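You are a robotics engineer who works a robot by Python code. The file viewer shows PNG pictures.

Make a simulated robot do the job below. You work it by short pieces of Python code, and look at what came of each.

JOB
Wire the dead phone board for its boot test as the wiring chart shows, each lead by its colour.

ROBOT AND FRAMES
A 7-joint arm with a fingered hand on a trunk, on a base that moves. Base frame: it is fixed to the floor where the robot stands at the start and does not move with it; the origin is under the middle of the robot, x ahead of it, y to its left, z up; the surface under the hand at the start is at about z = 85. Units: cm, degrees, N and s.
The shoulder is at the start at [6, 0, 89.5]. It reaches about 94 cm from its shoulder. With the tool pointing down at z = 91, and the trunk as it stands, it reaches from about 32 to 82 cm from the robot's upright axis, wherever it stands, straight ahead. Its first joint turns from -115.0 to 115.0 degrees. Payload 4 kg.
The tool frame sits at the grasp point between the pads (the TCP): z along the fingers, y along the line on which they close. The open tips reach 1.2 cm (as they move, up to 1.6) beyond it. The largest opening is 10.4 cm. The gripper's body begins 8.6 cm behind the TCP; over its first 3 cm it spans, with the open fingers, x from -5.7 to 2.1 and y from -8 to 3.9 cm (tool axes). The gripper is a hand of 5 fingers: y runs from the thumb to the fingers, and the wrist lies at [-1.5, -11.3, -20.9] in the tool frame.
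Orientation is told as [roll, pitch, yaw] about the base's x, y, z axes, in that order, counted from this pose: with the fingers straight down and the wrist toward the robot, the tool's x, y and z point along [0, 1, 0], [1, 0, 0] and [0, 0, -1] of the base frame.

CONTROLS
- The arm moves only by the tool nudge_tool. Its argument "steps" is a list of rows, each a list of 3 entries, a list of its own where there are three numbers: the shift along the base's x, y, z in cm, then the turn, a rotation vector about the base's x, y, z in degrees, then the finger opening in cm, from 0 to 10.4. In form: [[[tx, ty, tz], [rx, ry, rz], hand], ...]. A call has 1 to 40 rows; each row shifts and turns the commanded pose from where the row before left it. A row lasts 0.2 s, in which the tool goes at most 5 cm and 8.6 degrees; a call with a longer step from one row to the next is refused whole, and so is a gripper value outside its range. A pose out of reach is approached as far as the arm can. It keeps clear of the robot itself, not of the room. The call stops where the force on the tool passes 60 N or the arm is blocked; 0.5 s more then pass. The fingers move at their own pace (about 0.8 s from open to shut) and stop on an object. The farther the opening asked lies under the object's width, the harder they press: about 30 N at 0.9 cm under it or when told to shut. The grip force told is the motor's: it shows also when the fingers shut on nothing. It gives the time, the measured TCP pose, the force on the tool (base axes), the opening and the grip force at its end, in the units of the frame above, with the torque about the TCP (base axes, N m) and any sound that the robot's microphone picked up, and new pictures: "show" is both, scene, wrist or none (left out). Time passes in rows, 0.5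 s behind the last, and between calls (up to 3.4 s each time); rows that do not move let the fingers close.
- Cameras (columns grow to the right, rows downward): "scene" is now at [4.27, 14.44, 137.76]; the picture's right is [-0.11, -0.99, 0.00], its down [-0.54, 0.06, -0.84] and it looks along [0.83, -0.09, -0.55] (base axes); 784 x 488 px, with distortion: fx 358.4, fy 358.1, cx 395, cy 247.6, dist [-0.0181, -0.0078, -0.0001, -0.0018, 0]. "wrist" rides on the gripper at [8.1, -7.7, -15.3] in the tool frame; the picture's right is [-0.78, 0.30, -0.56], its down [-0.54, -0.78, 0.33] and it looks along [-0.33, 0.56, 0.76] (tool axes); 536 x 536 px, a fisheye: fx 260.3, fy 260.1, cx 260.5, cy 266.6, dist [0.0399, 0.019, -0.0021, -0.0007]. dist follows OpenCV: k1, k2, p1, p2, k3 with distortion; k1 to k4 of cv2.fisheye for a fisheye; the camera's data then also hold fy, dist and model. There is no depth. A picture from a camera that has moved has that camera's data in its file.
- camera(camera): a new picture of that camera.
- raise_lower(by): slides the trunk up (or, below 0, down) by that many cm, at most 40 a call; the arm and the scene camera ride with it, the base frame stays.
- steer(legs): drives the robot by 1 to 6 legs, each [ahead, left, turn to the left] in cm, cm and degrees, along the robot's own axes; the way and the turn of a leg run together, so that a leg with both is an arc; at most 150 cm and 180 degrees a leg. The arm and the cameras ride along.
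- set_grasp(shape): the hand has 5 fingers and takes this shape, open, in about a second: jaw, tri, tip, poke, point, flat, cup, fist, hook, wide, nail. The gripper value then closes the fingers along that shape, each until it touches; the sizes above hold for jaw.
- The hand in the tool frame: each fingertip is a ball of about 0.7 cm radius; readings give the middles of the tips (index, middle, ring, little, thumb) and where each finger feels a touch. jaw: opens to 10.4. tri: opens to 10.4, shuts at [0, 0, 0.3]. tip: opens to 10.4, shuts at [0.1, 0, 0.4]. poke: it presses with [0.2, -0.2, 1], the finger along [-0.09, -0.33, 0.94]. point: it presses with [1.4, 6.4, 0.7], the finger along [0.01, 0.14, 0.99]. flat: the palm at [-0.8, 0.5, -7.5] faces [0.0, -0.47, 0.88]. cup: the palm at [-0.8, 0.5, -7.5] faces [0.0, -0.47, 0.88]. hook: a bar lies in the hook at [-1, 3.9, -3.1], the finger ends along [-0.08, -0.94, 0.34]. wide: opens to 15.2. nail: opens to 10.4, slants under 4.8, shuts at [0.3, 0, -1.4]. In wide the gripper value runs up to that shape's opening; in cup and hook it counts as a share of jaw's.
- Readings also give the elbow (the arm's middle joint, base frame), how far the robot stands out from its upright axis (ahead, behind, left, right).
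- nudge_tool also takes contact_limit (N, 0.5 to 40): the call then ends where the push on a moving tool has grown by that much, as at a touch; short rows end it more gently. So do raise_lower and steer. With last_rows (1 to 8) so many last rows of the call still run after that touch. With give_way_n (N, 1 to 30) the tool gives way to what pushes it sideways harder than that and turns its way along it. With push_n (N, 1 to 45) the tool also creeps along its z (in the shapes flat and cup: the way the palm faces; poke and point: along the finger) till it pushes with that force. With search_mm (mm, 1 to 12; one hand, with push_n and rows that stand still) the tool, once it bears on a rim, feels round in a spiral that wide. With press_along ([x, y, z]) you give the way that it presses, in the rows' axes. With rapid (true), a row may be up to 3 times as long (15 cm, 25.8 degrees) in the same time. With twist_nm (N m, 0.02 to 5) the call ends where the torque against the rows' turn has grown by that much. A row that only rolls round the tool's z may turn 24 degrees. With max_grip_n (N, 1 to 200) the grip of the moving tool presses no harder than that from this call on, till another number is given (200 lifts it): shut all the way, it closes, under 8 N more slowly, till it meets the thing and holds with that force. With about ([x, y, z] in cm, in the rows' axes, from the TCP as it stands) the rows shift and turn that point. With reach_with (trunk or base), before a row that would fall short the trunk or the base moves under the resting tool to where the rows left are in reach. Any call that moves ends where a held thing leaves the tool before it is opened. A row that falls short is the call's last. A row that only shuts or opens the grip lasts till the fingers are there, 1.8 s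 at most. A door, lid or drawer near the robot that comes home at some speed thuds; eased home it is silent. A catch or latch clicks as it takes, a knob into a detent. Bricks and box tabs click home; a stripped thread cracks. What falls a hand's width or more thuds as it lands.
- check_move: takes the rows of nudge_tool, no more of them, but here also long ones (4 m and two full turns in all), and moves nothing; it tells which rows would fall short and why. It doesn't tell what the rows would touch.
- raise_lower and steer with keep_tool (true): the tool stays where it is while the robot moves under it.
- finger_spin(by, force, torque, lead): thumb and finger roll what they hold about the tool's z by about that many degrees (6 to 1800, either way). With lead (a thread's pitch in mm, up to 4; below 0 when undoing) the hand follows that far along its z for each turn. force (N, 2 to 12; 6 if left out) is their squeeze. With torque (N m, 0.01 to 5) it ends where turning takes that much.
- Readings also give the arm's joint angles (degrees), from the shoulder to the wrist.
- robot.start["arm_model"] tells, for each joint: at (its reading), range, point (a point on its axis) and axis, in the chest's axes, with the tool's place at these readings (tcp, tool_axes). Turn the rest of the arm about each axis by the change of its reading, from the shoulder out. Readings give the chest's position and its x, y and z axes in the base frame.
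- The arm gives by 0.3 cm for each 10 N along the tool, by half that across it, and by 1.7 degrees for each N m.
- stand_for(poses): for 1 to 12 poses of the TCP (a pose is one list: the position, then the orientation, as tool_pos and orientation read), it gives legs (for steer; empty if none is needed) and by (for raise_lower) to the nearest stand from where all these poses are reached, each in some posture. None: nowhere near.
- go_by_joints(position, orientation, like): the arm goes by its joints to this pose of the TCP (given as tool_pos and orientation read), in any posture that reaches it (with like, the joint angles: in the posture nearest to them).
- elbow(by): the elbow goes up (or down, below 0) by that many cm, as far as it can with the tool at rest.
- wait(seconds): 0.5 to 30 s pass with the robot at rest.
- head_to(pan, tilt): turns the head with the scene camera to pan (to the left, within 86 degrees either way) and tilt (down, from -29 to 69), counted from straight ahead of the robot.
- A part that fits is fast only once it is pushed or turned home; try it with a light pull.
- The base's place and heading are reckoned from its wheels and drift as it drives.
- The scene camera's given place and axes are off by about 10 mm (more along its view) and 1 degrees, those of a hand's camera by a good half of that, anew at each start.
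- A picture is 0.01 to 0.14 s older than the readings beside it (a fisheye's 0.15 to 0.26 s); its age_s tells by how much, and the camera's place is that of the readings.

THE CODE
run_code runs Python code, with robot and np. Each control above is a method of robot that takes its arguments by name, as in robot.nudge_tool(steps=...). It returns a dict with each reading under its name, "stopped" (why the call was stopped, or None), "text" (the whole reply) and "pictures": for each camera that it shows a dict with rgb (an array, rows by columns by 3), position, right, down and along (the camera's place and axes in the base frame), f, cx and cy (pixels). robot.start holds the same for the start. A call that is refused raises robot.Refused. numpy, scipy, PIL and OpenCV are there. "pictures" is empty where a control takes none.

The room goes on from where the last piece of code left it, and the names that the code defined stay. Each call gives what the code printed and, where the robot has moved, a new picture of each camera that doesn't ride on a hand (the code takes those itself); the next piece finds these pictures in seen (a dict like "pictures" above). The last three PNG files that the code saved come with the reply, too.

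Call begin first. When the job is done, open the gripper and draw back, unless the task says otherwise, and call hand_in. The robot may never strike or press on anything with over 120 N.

Request:
begin()

```text
The code runs in /workdir/runs/start0.
time_s: 0.0
tool_pos: [50.78, 42.99, 110.45]
orientation: [0.1, -0.1, 0.0]
wrist_force: [-0.3, 0.4, 0.2]
torque: [-0.03, 0.04, 0.03]
finger_gap: 10.36
gripper_force: 0.1
shape: jaw
fingertips: [[0.7, 5.78, 0.24], [-1.18, 5.86, 0.36], [-2.78, 5.95, 0.07], [-4.32, 5.64, -1.92], [0.0, -5.88, 0.14]]
joint angles: [-59.8, 38.0, -28.0, 29.7, -6.7, 86.6, 40.2]
elbow: [16.76, 18.61, 117.2]
trunk travel left (down, up): [-47.5, 51.5]
robot x, y, heading: [0.06, 0.03, 0.3]
stands out: [58.5, 27.6, 46.9, 27.6]
chest position: [0.14, 0.19, 89.46]
chest axes: [[1.0, 0.0, -0.0011], [0.0, 1.0, -0.0021], [0.0011, 0.0021, 1.0]]
head pan, tilt: [-6.4, 33.1]
at 0 s; pictures: scene
```

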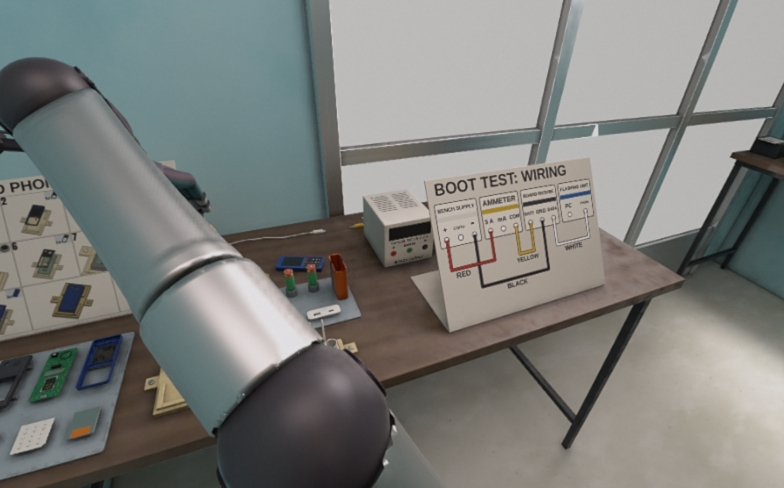

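```python
from PIL import Image
import cv2, json
print({k:v for k,v in robot.start.items() if k not in ('pictures','text')})
def save(p,name,scale=1,crop=None):
    im=Image.fromarray(p['rgb'] if isinstance(p,dict) else p)
    if crop: im=im.crop(crop)
    if scale!=1: im=im.resize((int(im.width*scale),int(im.height*scale)),Image.LANCZOS)
    im.save(name)
r=robot.camera(camera='wrist')
print(r.keys())
w=r['pictures']['wrist']; print({k:v for k,v in w.items() if k!='rgb'})
save(w,'w.png',1.5)
s=robot.start['pictures']['scene']
print({k:v for k,v in s.items() if k!='rgb'})
save(s,'chart.png',5,(410,145,620,335))
```

```text
{'stopped': None, 'time_s': 0.0, 'tool_pos': [50.78, 42.99, 110.45], 'orientation': [0.1, -0.1, 0.0], 'wrist_force': [-0.3, 0.4, 0.2], 'torque': [-0.03, 0.04, 0.03], 'finger_gap': 10.36, 'gripper_force': 0.1, 'shape': 'jaw', 'fingertips': [[0.7, 5.78, 0.24], [-1.18, 5.86, 0.36], [-2.78, 5.95, 0.07], [-4.32, 5.64, -1.92], [0.0, -5.88, 0.14]], 'joint angles': [-59.8, 38.0, -28.0, 29.7, -6.7, 86.6, 40.2], 'elbow': [16.76, 18.61, 117.2], 'trunk travel left (down, up)': [-47.5, 51.5], 'robot x, y, heading': [0.06, 0.03, 0.3], 'stands out': [58.5, 27.6, 46.9, 27.6], 'chest position': [0.14, 0.19, 89.46], 'chest axes': [[1.0, 0.0, -0.0011], [0.0, 1.0, -0.0021], [0.0011, 0.0021, 1.0]], 'head pan, tilt': [-6.4, 33.1], 'arm_model': {'at': [-59.82, 38.05, -27.98, 29.73, -6.71, 86.64, 40.19], 'range': [[-112.0, 112.0], [-18.0, 155.0], [-147.0, 147.0], [2.0, 152.0], [-164.0, 164.0], [-115.0, 115.0], [-172.0, 172.0]], 'point': [[5.91, -0.17, -9.98], [5.9, -0.19, 0.02], [9.14, 5.39, 8.3], [16.71, 18.4, 27.63], [23.92, 25.6, 32.29], [39.22, 40.9, 42.19], [43.45, 40.92, 36.61]], 'axis': [[0.0011, 0.0021, -1.0], [-0.8644, 0.5027, 0.0001], [0.309, 0.5311, 0.789], [-0.5773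, 0.764, -0.2882], [0.6431, 0.6429, 0.416], [-0.5146, 0.7651, -0.3871], [0.6038, 0.0028, -0.7971]], 'slides': [False, False, False, False, False, False, False], 'tcp': [50.62, 42.48, 21.3], 'tool_axes': [[-0.0002, 1.0, 0.0034], [1.0, 0.0002, 0.0025], [0.0025, 0.0034, -1.0]]}}
dict_keys(['stopped', 'text', 'taken', 'pictures'])
{'position': array([ 43.3 ,  51.1 , 125.68]), 'right': array([ 0.295 , -0.7761,  0.5572]), 'down': array([-0.7768, -0.5344, -0.333 ]), 'along': array([ 0.5563, -0.3347, -0.7606]), 'f': 260.3, 'cx': 260.5, 'cy': 266.6, 'fy': 260.1, 'dist': array([ 0.0399,  0.019 , -0.0021, -0.0007]), 'model': 'fisheye', 'age_s': 0.187}
{'position': array([  4.27,  14.44, 137.76]), 'right': array([-0.1108, -0.9938,  0.0022]), 'down': array([-0.5431,  0.0587, -0.8376]), 'along': array([ 0.8324, -0.094 , -0.5462]), 'f': 358.4, 'cx': 395.0, 'cy': 247.6, 'fy': 358.1, 'dist': array([-0.0181, -0.0078, -0.0001, -0.0018,  0.    ]), 'model': 'radial', 'age_s': 0.018}
at 0 s; pictures: w.png, chart.png
```

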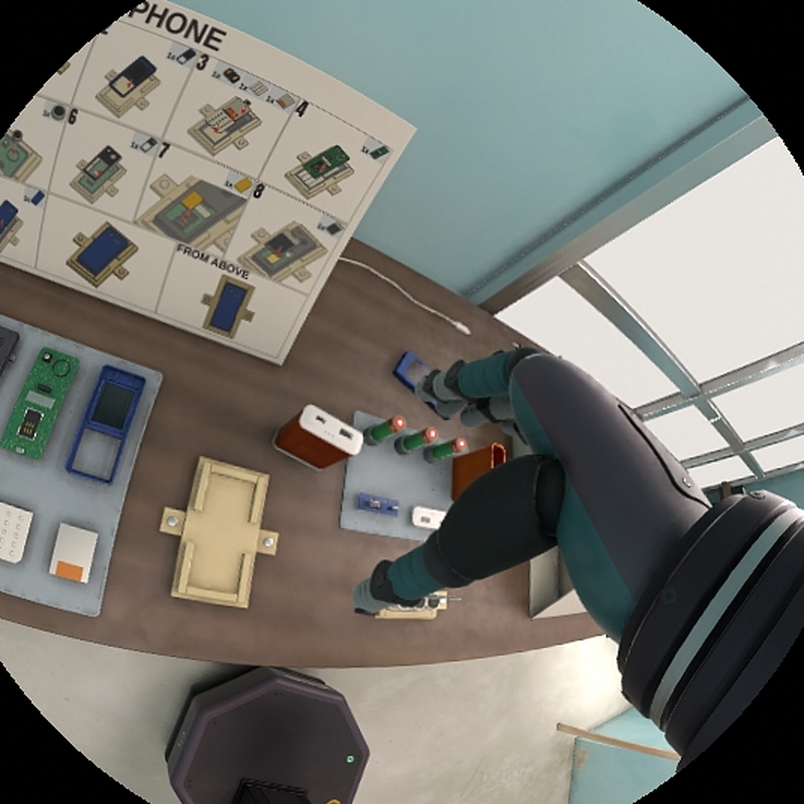

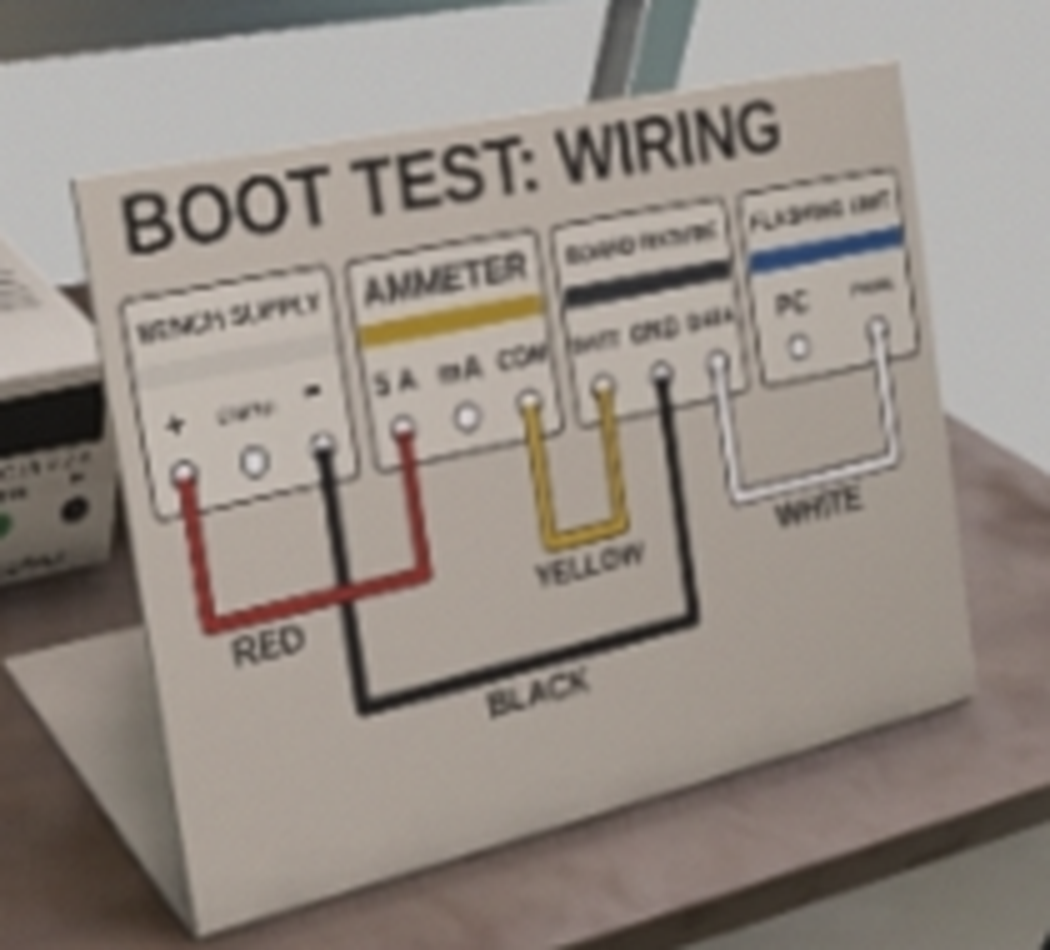

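```python
for i,(pan,tilt) in enumerate([(-60,30),(55,30),(85,25)]):
    r=robot.head_to(pan=pan,tilt=tilt)
    save(r['pictures']['scene'],f'h{i}.png',1.5)
print(r['text'])
```

```text
time_s: 5.3
tool_pos: [50.79, 42.99, 110.46]
orientation: [0.0, -0.1, 0.0]
wrist_force: [-0.7, -0.3, 0.2]
torque: [0.02, -0.01, 0.05]
finger_gap: 10.36
gripper_force: 0.0
shape: jaw
fingertips: [[0.7, 5.78, 0.24], [-1.18, 5.86, 0.36], [-2.78, 5.95, 0.07], [-4.32, 5.64, -1.92], [0.0, -5.88, 0.14]]
joint angles: [-59.7, 38.2, -27.9, 29.5, -6.7, 86.8, 40.1]
elbow: [16.63, 18.36, 116.84]
trunk travel left (down, up): [-47.5, 51.5]
robot x, y, heading: [0.06, 0.03, 0.3]
stands out: [58.5, 27.6, 46.9, 27.6]
chest position: [0.14, 0.19, 89.46]
chest axes: [[1.0, 0.0, -0.0011], [0.0, 1.0, -0.0021], [0.0011, 0.0021, 1.0]]
head pan, tilt: [85.0, 25.1]
at 5 s; pictures: scene, h0.png, h1.png, h2.png
```

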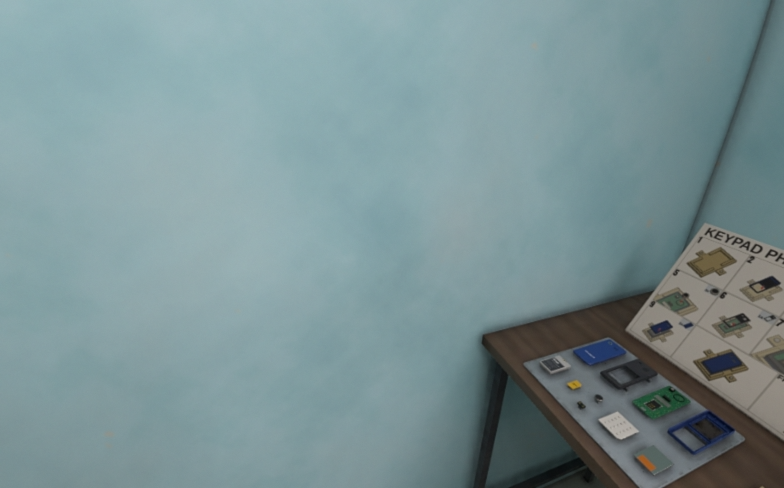

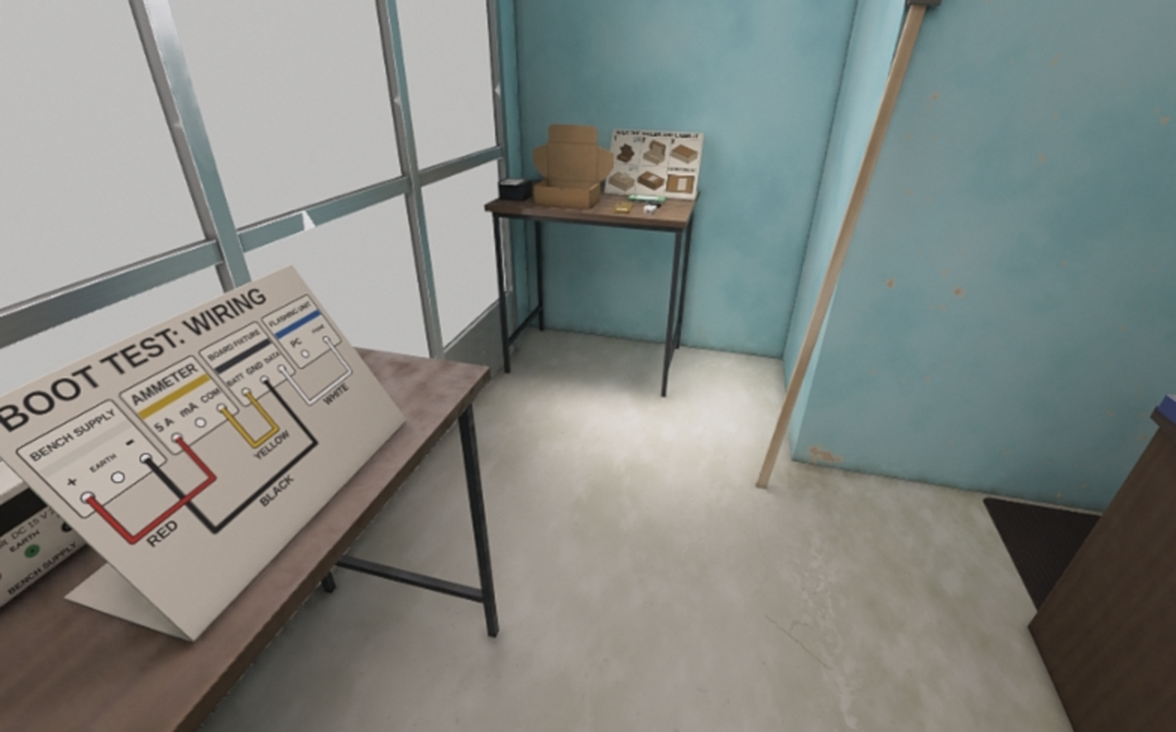

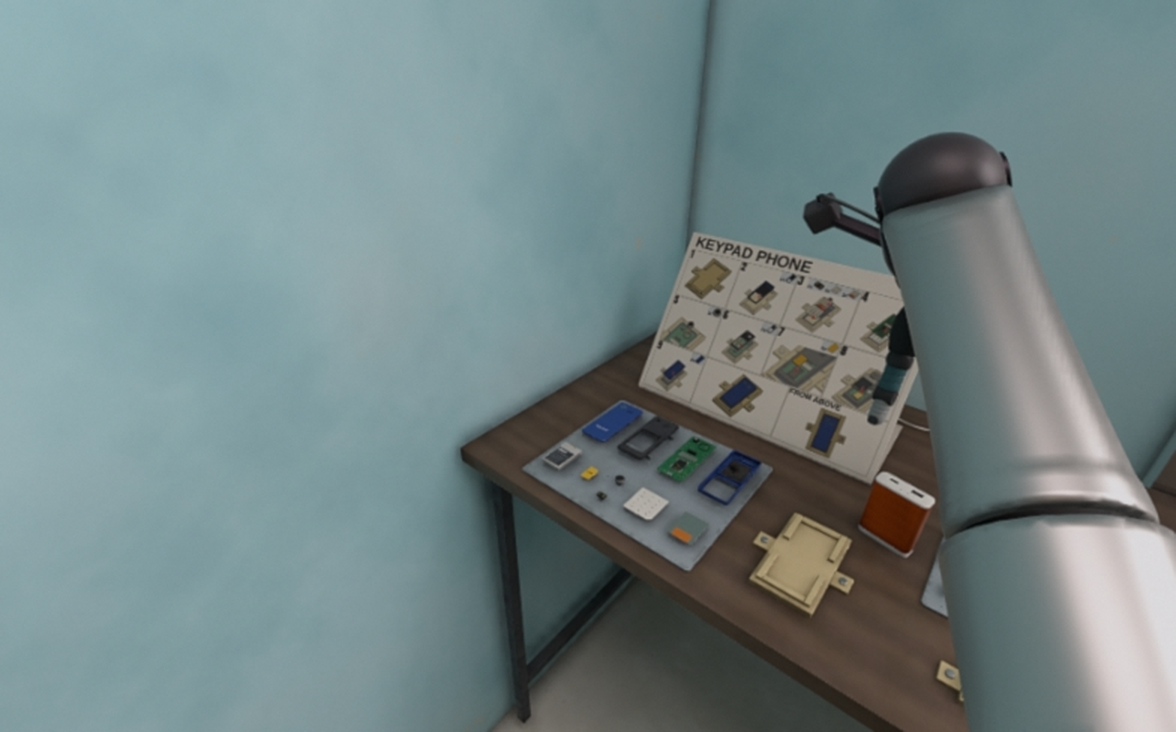

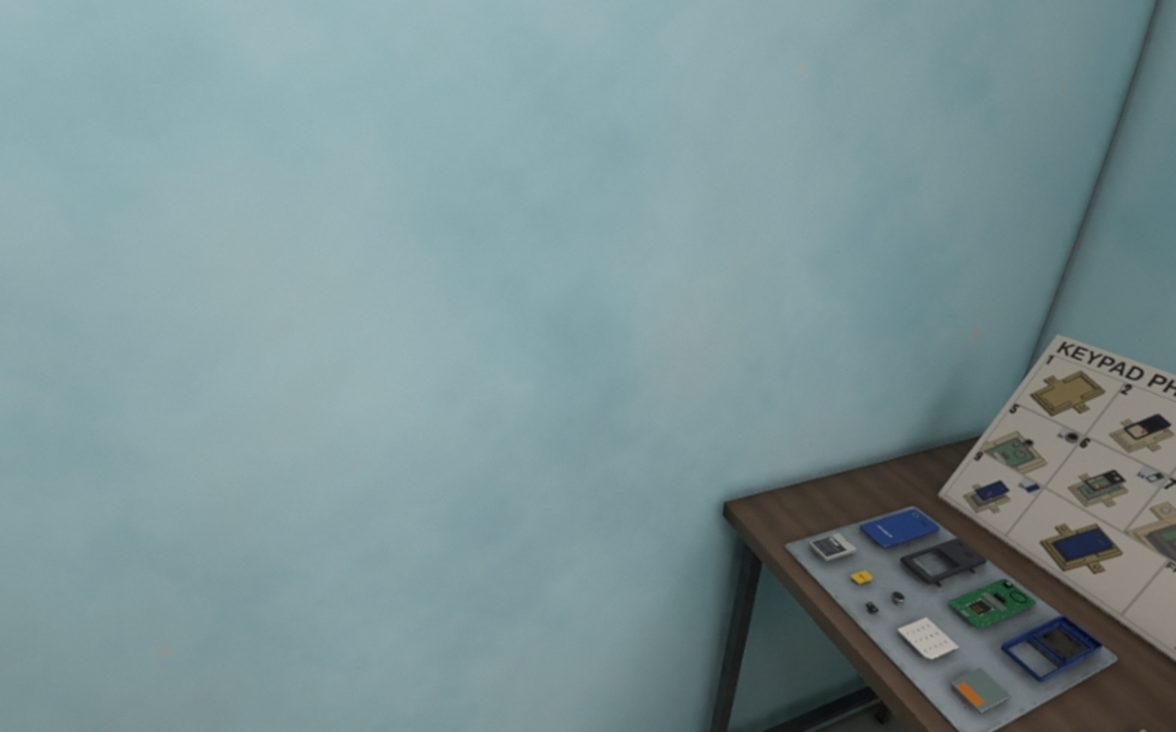

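```python
from scipy.spatial.transform import Rotation as Rot
def ray(p,u,v):
    K=np.array([[p['f'],0,p['cx']],[0,p.get('fy',p['f']),p['cy']],[0,0,1.]])
    pt=np.array([[[u,v]]],float)
    if p['model']=='fisheye':
        x,y=(u-p['cx'])/p['f'],(v-p['cy'])/p['fy']
        td=np.hypot(x,y); k=p['dist']; t=td
        for _ in range(20):
            f=t*(1+k[0]*t**2+k[1]*t**4+k[2]*t**6+k[3]*t**8)-td
            df=1+3*k[0]*t**2+5*k[1]*t**4+7*k[2]*t**6+9*k[3]*t**8
            t-=f/df
        s=np.sin(t)/max(td,1e-9); c=np.array([x*s,y*s,np.cos(t)])
    else:
        n=cv2.undistortPoints(pt,K,np.array(p['dist'],float))[0,0]; c=np.array([n[0],n[1],1.])
    d=c[0]*np.array(p['right'])+c[1]*np.array(p['down'])+c[2]*np.array(p['along'])
    return np.array(p['position'],float),d/np.linalg.norm(d)
def onz(p,u,v,z):
    o,d=ray(p,u,v); return o+d*(z-o[2])/d[2]
def proj(p,X):
    X=np.atleast_2d(np.array(X,float))-np.array(p['position'])
    c=np.stack([X@p['right'],X@p['down'],X@p['along']],1)
    k=p['dist']
    if p['model']=='fisheye':
        rr=np.hypot(c[:,0],c[:,1]); t=np.arctan2(rr,c[:,2]); td=t*(1+k[0]*t**2+k[1]*t**4+k[2]*t**6+k[3]*t**8)
        x=c[:,0]/np.maximum(rr,1e-9)*td; y=c[:,1]/np.maximum(rr,1e-9)*td
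    else:
        a=c[:,0]/c[:,2]; b=c[:,1]/c[:,2]; r2=a*a+b*b; g=1+k[0]*r2+k[1]*r2**2+k[4]*r2**3
        x=a*g+2*k[2]*a*b+k[3]*(r2+2*a*a); y=b*g+k[2]*(r2+2*b*b)+2*k[3]*a*b
    return np.stack([x*p['f']+p['cx'],y*p['fy']+p['cy']],1).squeeze()
def tri(obs):
    A=np.zeros((3,3)); b=np.zeros(3); rs=[]
    for p,u,v in obs:
        o,d=ray(p,u,v); M=np.eye(3)-np.outer(d,d); A+=M; b+=M@o; rs.append((o,M))
    X=np.linalg.solve(A,b)
    return X,[round(float(np.linalg.norm(M@(X-o))),2) for o,M in rs]
np.set_printoptions(precision=2,suppress=True)
S0=robot.start['pictures']['scene']
for n,(u,v) in dict(chartL=(449,332),chartR=(605,285),corner=(684,279),edge=(390,378),supL=(386,267),supR=(433,257),supB=(364,235)).items(): print(n,onz(S0,u,v,85))
r=robot.raise_lower(by=35)
r=robot.head_to(pan=-25,tilt=48)
S1=r['pictures']['scene']; save(S1,'h0.png',2)
print(r['text'])
```

```text
chartL [53.04 -1.9  85.  ]
chartR [ 63.38 -41.92  85.  ]
corner [ 63.27 -62.82  85.  ]
edge [43.63 10.79 85.  ]
supL [76.13  8.57 85.  ]
supR [79.18 -3.94 85.  ]
supB [92.16 13.41 85.  ]
time_s: 12.3
tool_pos: [50.92, 42.98, 145.46]
orientation: [0.0, -0.1, 0.0]
wrist_force: [0.2, -0.4, -0.7]
torque: [0.02, 0.01, 0.0]
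finger_gap: 10.36
gripper_force: 0.0
shape: jaw
fingertips: [[0.7, 5.78, 0.24], [-1.18, 5.86, 0.36], [-2.78, 5.95, 0.07], [-4.32, 5.64, -1.92], [0.0, -5.88, 0.14]]
joint angles: [-59.6, 38.3, -28.0, 28.9, -6.5, 87.2, 40.0]
elbow: [17.03, 18.67, 151.58]
trunk travel left (down, up): [-82.5, 16.5]
robot x, y, heading: [0.06, 0.03, 0.3]
stands out: [58.5, 27.6, 46.9, 27.6]
chest position: [0.07, 0.22, 124.39]
chest axes: [[1.0, 0.0, -0.0011], [0.0, 1.0, -0.0021], [0.0011, 0.0021, 1.0]]
head pan, tilt: [-24.9, 48.1]
at 12 s; pictures: scene, h0.png
```

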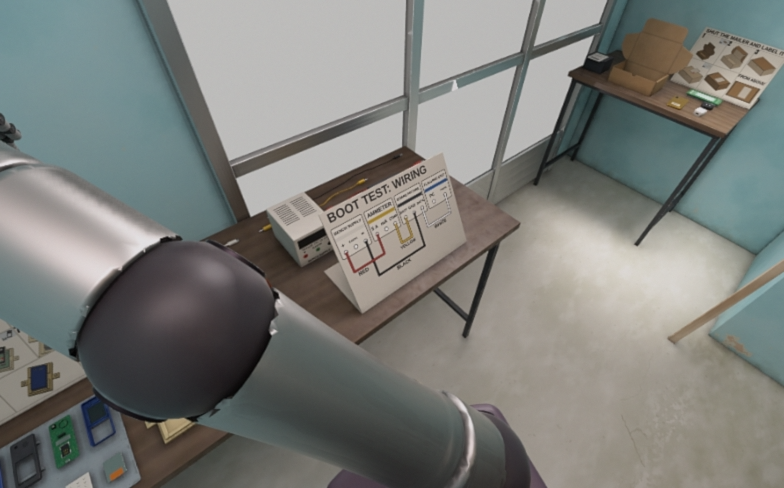

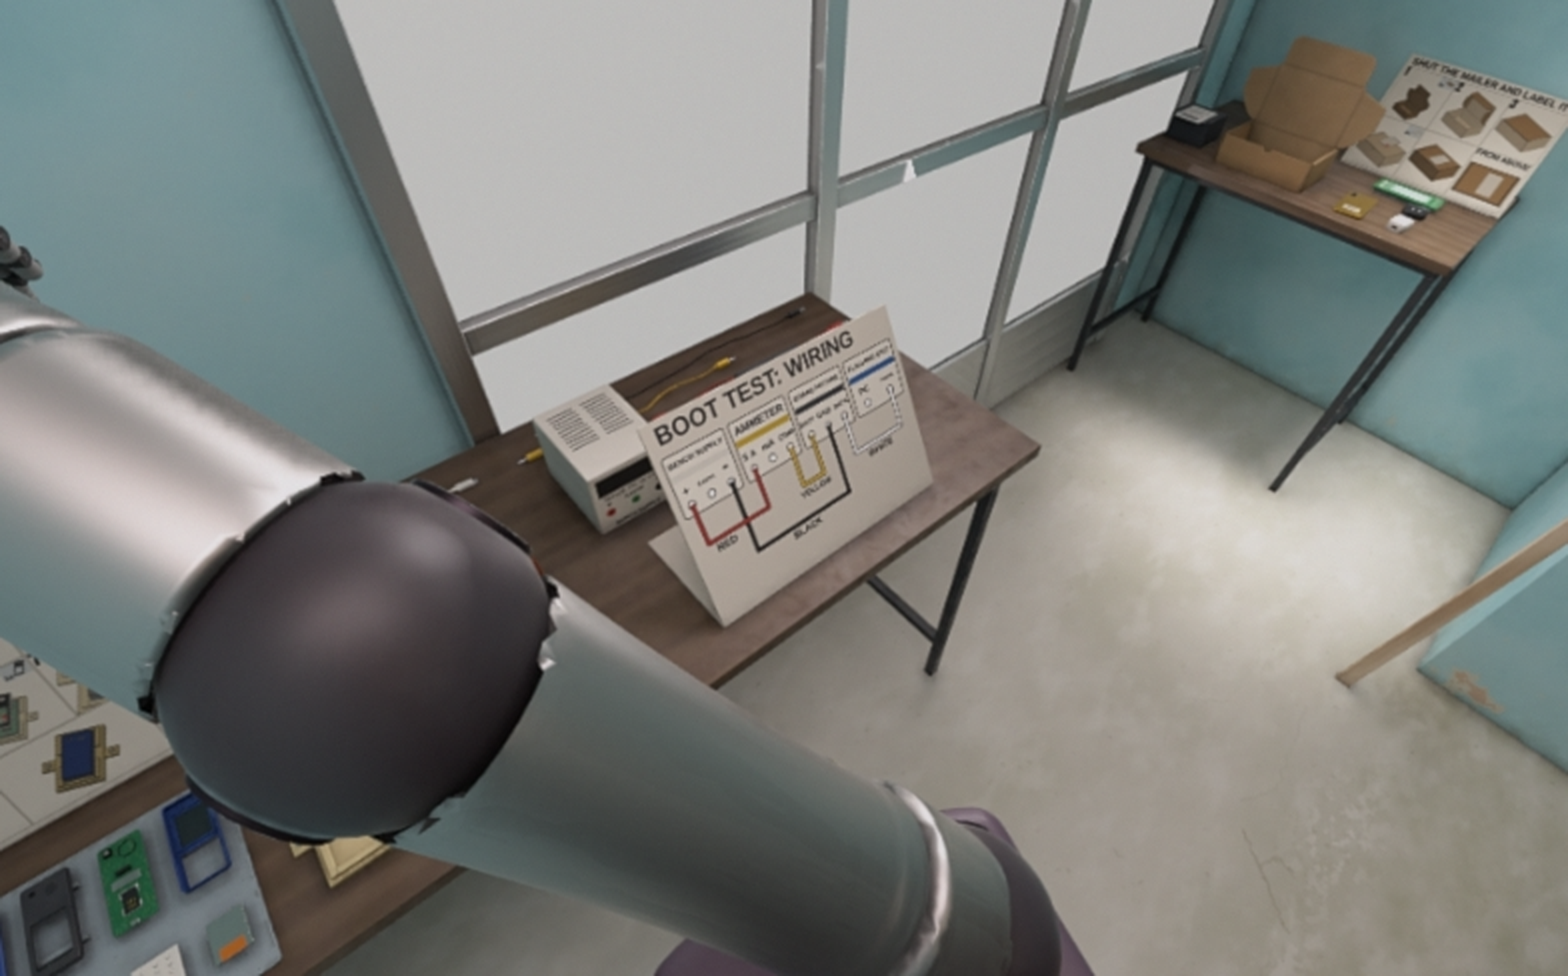

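```python
for n,a,b in [('topL',(424.5,181),(320,214.5)),('topR',(590,157.5),(443,153)),('botL',(449,332),(362,313)),('botR',(605,285),(466.5,241)),('corner',(684,279),(520,223)),('supTL',(362,197),(267,209)),('sup fl bot',(386,267),(302,267))]:
    print(n,tri([(S0,*a),(S1,*b)]))
print(onz(S1,405,146,85),onz(S1,270,216,85))
def st():
    global R
    R=robot.wait(seconds=0.5); return R
def brief(r):
    print({k:r.get(k) for k in ['stopped','time_s','tool_pos','orientation','wrist_force','finger_gap','gripper_force','joint angles','elbow']})
rows=[[[0.7,-2.5,-0.2],[0,0,-1.0],10.4]]*16
print(robot.check_move(steps=rows)['text'])
```

```text
topL (array([ 67.7 ,   1.47, 110.96]), [0.14, 0.14])
topR (array([ 78.6 , -39.2 , 110.59]), [0.05, 0.05])
botL (array([53.99, -2.24, 83.96]), [0.02, 0.02])
botR (array([ 65.82, -44.19,  82.85]), [0.05, 0.05])
corner (array([ 65.24, -65.62,  83.13]), [0.14, 0.14])
supTL (array([92.94, 13.06, 96.45]), [0.34, 0.34])
sup fl bot (array([76.02,  8.56, 85.08]), [0.01, 0.01])
[122.78 -49.06  85.  ] [102.93  12.64  85.  ]
every row is in reach
fingertips at the last pose, as now bent (base frame): [[67.7, 1.8, 142.1], [67.3, 0.1, 142.0], [66.9, -1.5, 142.4], [66.2, -2.9, 144.3], [56.3, 4.4, 142.2]]
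at 12 s; pictures: scene
```

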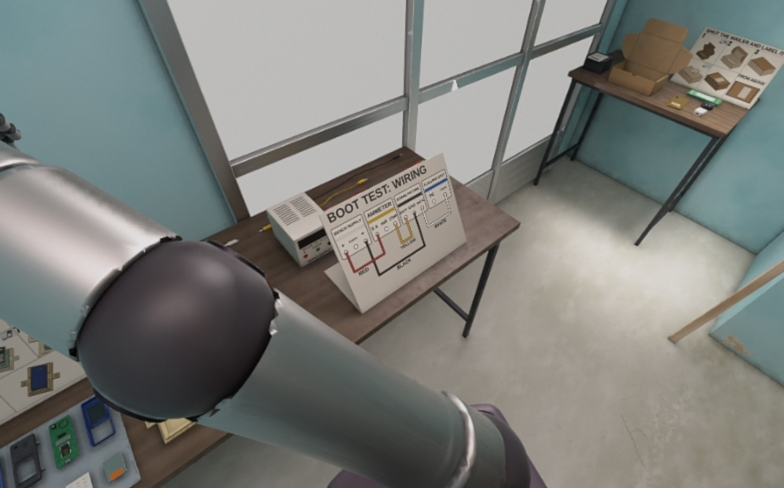

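```python
R0=np.array([[0,1,0],[1,0,0],[0,0,-1.]]).T
def Rof(ori): return Rot.from_euler('xyz',ori,degrees=True).as_matrix()@R0
def oriof(M): return Rot.from_matrix(M@R0.T).as_euler('xyz',degrees=True)
G=10.4
def mkrows(p0,M0,p1,M1,g,sp=3.0,rs=6.0):
    d=np.array(p1,float)-p0; rv=Rot.from_matrix(M1@M0.T).as_rotvec(degrees=True)
    n=int(max(1,np.ceil(np.linalg.norm(d)/sp),np.ceil(np.linalg.norm(rv)/rs)))
    return [[(d/n).tolist(),(rv/n).tolist(),g] for _ in range(n)]
def goto(p=None,ori=None,M=None,g=None,sp=3.0,rs=6.0,check=False,**kw):
    global R,G
    if g is not None: G=g
    p0=np.array(R['tool_pos']); M0=Rof(R['orientation'])
    M1=M if M is not None else (Rof(ori) if ori is not None else M0)
    rows=mkrows(p0,M0,p0 if p is None else p,M1,G,sp,rs)
    if check:
        t=robot.check_move(steps=rows[:40])['text']; print(t); return t
    for i in range(0,len(rows),40):
        R=robot.nudge_tool(steps=rows[i:i+40],**kw)
        if R['stopped']: print('STOPPED',R['stopped']); break
    return R
def wr(name=None,scale=1.5):
    p=robot.camera(camera='wrist')['pictures']['wrist']
    if name: save(p,name,scale)
    return p
def sc(name=None,scale=2):
    p=robot.camera(camera='scene')['pictures']['scene']
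    if name: save(p,name,scale)
    return p
st()
goto([72,0,140],[0,0,0]); brief(R)
W1=wr('w1.png',2)
goto([74,-22,140],[0,0,0]); brief(R)
W2=wr('w2.png',2)
```

```text
{'stopped': None, 'time_s': 17.4, 'tool_pos': [71.96, 0.0, 140.1], 'orientation': [0.0, -0.1, 0.0], 'wrist_force': [1.1, 0.8, -0.6], 'finger_gap': 10.36, 'gripper_force': 0.1, 'joint angles': [-7.7, 36.6, -22.6, 41.0, 18.4, 67.5, -7.8], 'elbow': [26.66, 2.94, 152.58]}
{'stopped': None, 'time_s': 19.6, 'tool_pos': [73.7, -19.12, 140.12], 'orientation': [0.1, -0.2, 0.0], 'wrist_force': [-0.3, 0.2, 1.0], 'finger_gap': 10.36, 'gripper_force': 0.1, 'joint angles': [20.1, 57.8, -15.4, 1.3, 27.4, 85.5, -17.6], 'elbow': [33.59, -10.23, 143.31]}
at 20 s; pictures: scene, w1.png, w2.png
```

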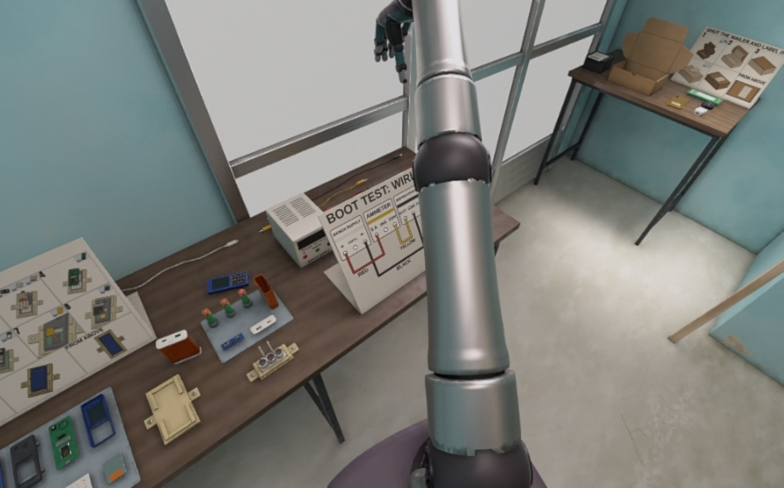

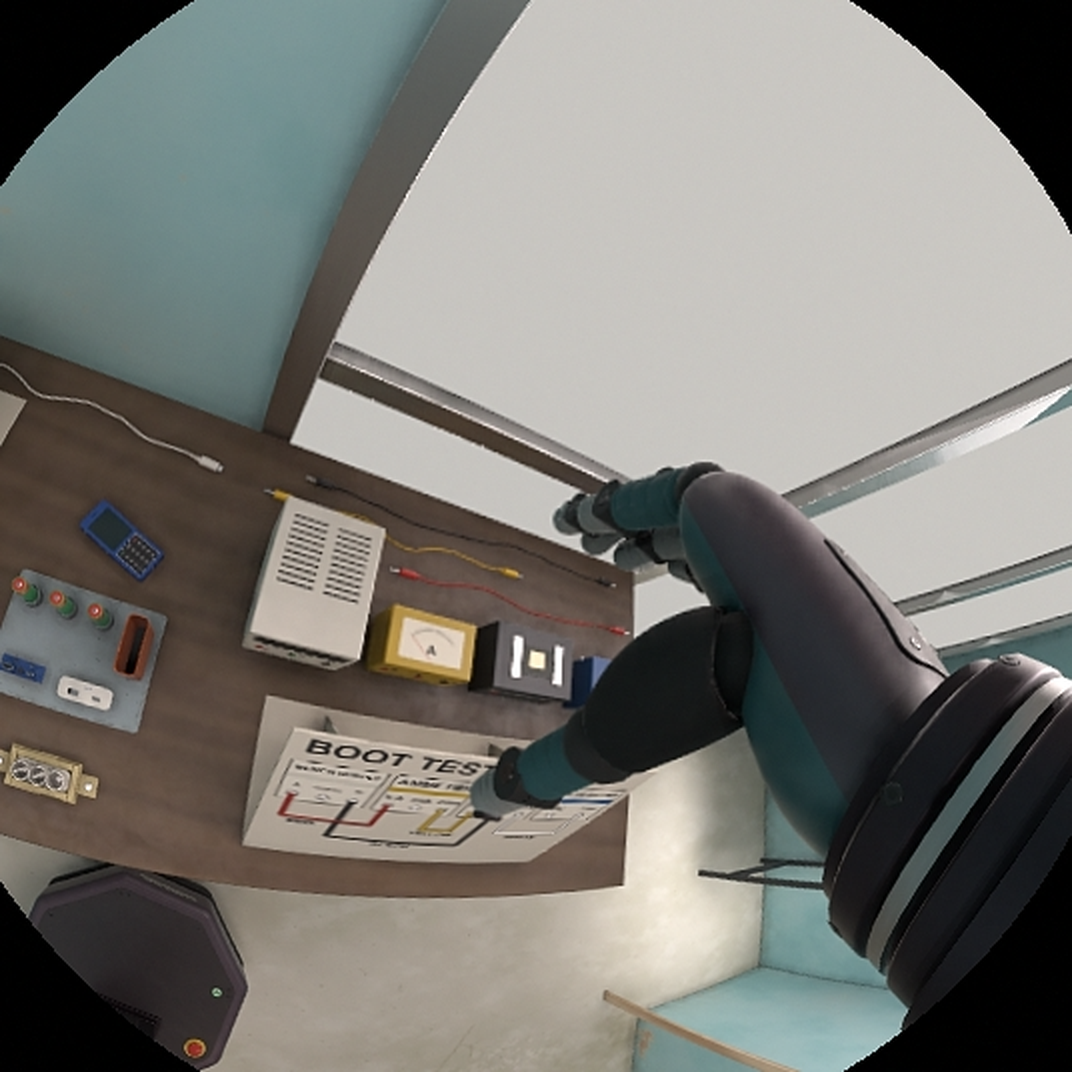

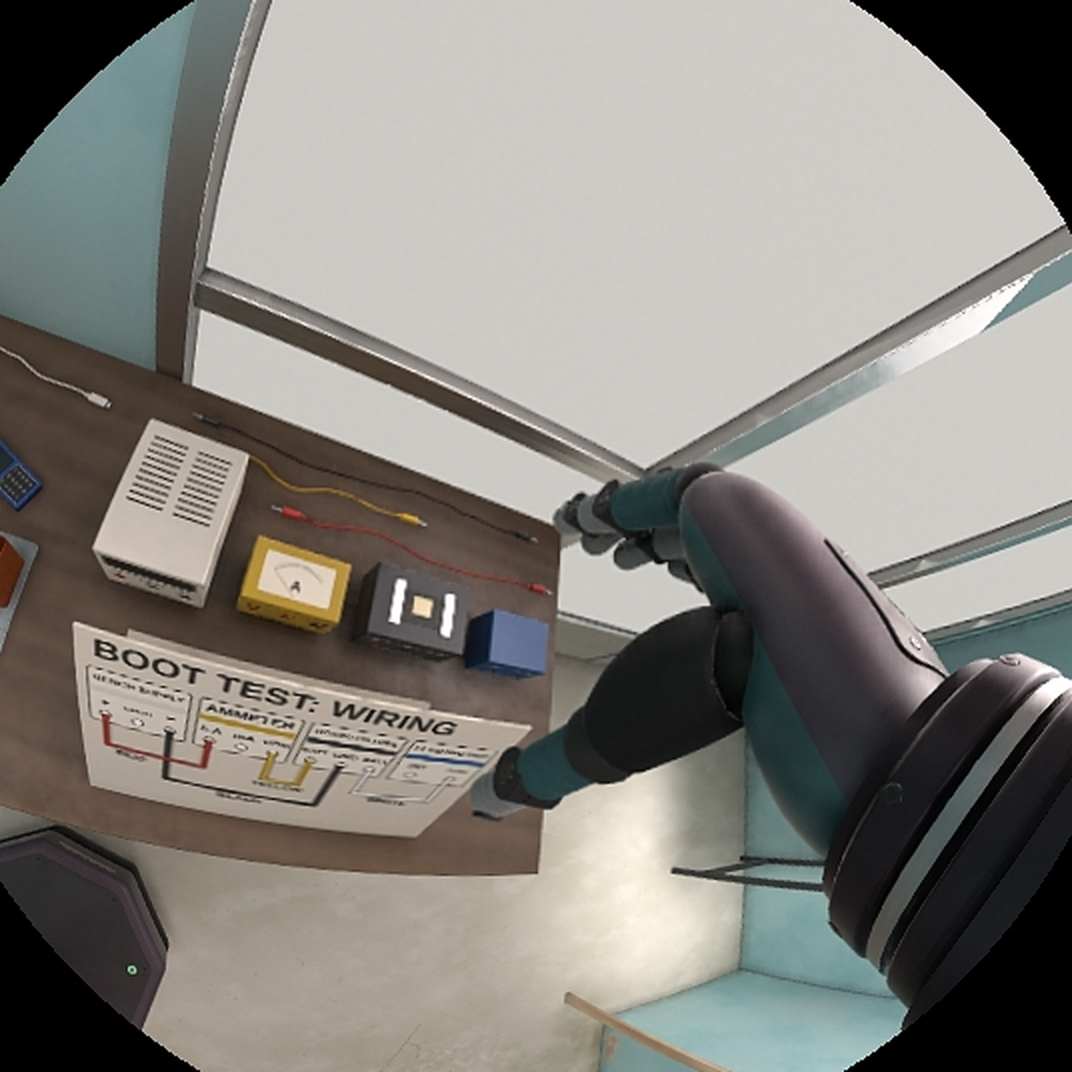

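```python
TH=15.0
def T(th=None):
    return Rot.from_euler('z',TH if th is None else th,degrees=True).as_matrix()
def tb(X): return np.array(X,float)@T()      # base->table
def bt(X): return np.array(X,float)@T().T    # table->base
pts={'sup top FL':((243,633),(92,548)),'sup top FR':((358,660),(204,587)),'sup top BL':((288,496),(151,420)),'sup top BR':((386,528),(249,454)),
'amm top BL':((394,604),(260,535)),'amm top BR':((477,626),(351,560)),'amm top FR':((470,676),(337,619)),'amm top FL':((383,655),(242,594)),
'fix top BL':((497,622),(381,562)),'fix top FL':((492,683),(367,631)),'fix top FR':((571,699),(465,652)),'fix top BR':((574,641),(471,585)),
'black L':((316,482),(208,419)),'black R':((603,582),(523,537)),'yel R':((509,572),(411,518)),'red L':((409,573),(293,513)),'red R':((617,631),(537,588)),'white R':((210,463),(98,399)),
'chart TL':((293,728),(74,622)),'tab FR':((623,884),(538,873)),'tab BR':((634,571),(561,527))}
for k,(a,b) in pts.items():
    X,e=tri([(W1,a[0]/2,a[1]/2),(W2,b[0]/2,b[1]/2)]); print(k,tb(X),e)
goto([60,45,142],[0,0,35]); brief(R)
W3=wr('w1.png',2)
goto([42,60,142],[0,0,60]); brief(R)
W4=wr('w2.png',2)
```

```text
sup top FL [ 75.43 -11.29  95.36] [0.41, 0.41]
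sup top FR [ 75.39 -24.67  96.22] [0.09, 0.09]
sup top BL [ 92.25 -11.7   96.35] [0.09, 0.09]
sup top BR [ 92.19 -24.52  97.14] [0.05, 0.05]
amm top BL [ 84.5  -29.02  92.56] [0.19, 0.19]
amm top BR [ 84.17 -40.56  94.63] [0.33, 0.33]
amm top FR [ 77.01 -40.74  93.74] [0.03, 0.03]
amm top FL [ 77.44 -29.07  91.35] [0.18, 0.18]
fix top BL [ 86.45 -45.28  91.66] [0.25, 0.25]
fix top FL [ 77.04 -45.25  91.94] [0.06, 0.06]
fix top FR [ 77.01 -58.82  92.99] [0.22, 0.22]
fix top BR [ 85.85 -57.55  94.63] [0.39, 0.39]
black L [102.64 -15.83  83.01] [0.32, 0.32]
black R [101.83 -71.22  85.34] [0.0, 0.0]
yel R [ 98.01 -50.51  84.72] [0.18, 0.18]
red L [ 92.01 -32.69  85.49] [0.09, 0.09]
red R [ 92.47 -74.04  86.66] [0.15, 0.15]
white R [98.25 -0.1  85.27] [0.15, 0.15]
chart TL [ 65.82 -16.28 110.91] [0.17, 0.17]
tab FR [ 46.28 -79.15  85.84] [0.05, 0.05]
tab BR [105.94 -78.47  86.62] [0.02, 0.02]
{'stopped': None, 'time_s': 25.5, 'tool_pos': [59.81, 44.7, 142.01], 'orientation': [-0.3, 0.1, 34.7], 'wrist_force': [-0.1, 0.0, -0.3], 'finger_gap': 10.35, 'gripper_force': 0.1, 'joint angles': [-40.2, 52.7, -12.5, 7.8, 9.1, 82.7, 3.0], 'elbow': [27.2, 17.79, 145.53]}
{'stopped': None, 'time_s': 27.7, 'tool_pos': [41.76, 59.7, 142.13], 'orientation': [-0.2, 0.2, 60.0], 'wrist_force': [-0.1, -0.2, 0.1], 'finger_gap': 10.35, 'gripper_force': 0.2, 'joint angles': [-58.1, 51.7, -7.5, 9.1, 8.6, 82.4, -2.9], 'elbow': [20.54, 23.25, 146.17]}
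at 28 s; pictures: scene, w1.png, w2.png
```

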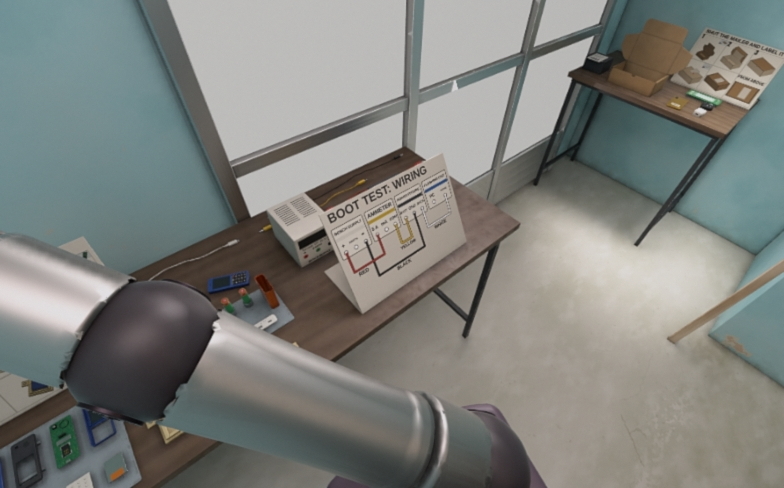

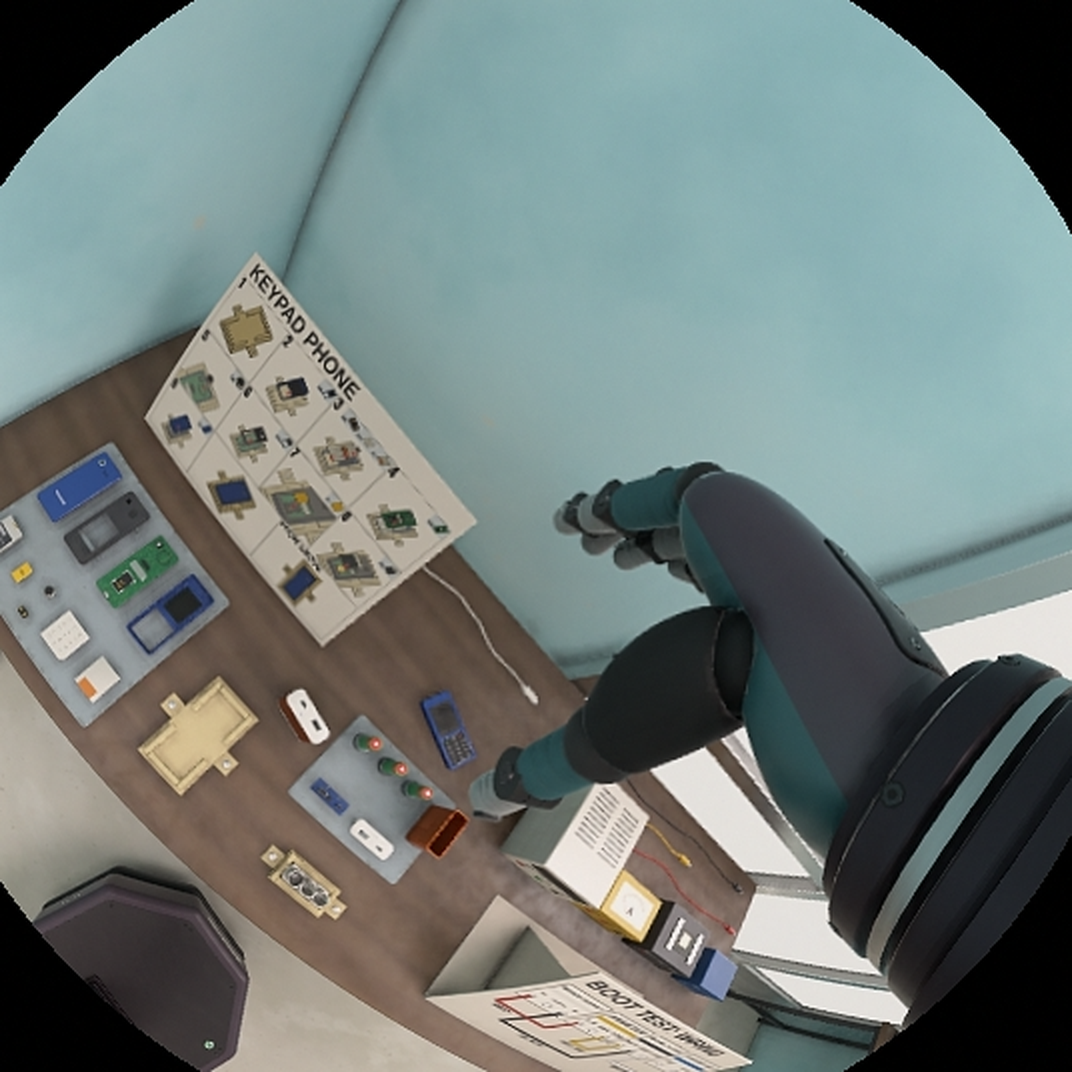

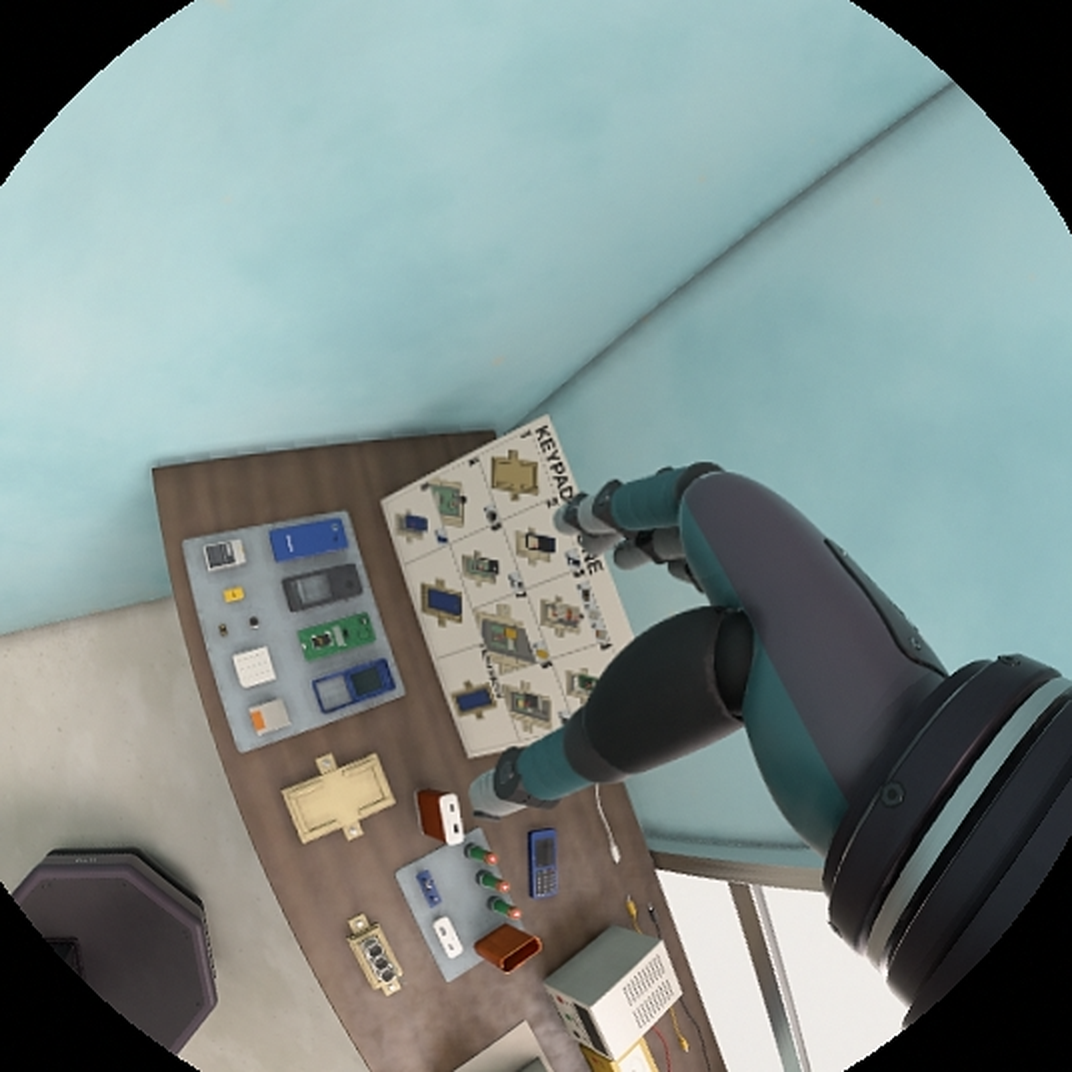

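```python
goto([58,15,142],[0,0,10]); 
goto([50,-25,142],[0,0,-30]); brief(R)
r=robot.raise_lower(by=-10); R=r
r=robot.head_to(pan=15,tilt=55); S2=r['pictures']['scene']; save(S2,'h0.png',2)
print(tb(onz(S1,466,336,0)), tb(onz(S1,342,441,0)), tb(onz(S0,566,447,0)))
for k,(a,b) in {'kp top R':((477,521),None),'kp bot R':((323,645),(470,758)),'kp top L':((256,253),(549,415)),'kp bot L':((145,418),(381,500))}.items():
    if b: X,e=tri([(W3,a[0]/2,a[1]/2),(W4,b[0]/2,b[1]/2)]); print(k,tb(X),e)
print(tb(tri([(W3,477/2,521/2),(w,417/1.5,127/1.5)])[0]))
print(tb(onz(W3,427/2,568/2,85)))
```

```text
{'stopped': None, 'time_s': 35.7, 'tool_pos': [50.08, -24.97, 141.91], 'orientation': [0.0, -0.2, -29.9], 'wrist_force': [0.3, 0.1, -0.4], 'finger_gap': 10.35, 'gripper_force': 0.0, 'joint angles': [-9.6, 10.1, -49.4, 76.9, 13.7, 59.6, -9.7], 'elbow': [11.99, 0.9, 158.87]}
[ 50.56 -76.01  -0.  ] [50.65  2.08  0.  ] [ 50.51 -74.61   0.  ]
kp bot R [79.59 29.45 85.13] [0.09, 0.09]
kp top L [ 93.84  71.3  111.57] [0.2, 0.2]
kp bot L [79.54 71.89 84.56] [0.24, 0.24]
[ 94.42  29.24 110.93]
[100.46  27.39  85.  ]
at 39 s; pictures: scene, h0.png
```

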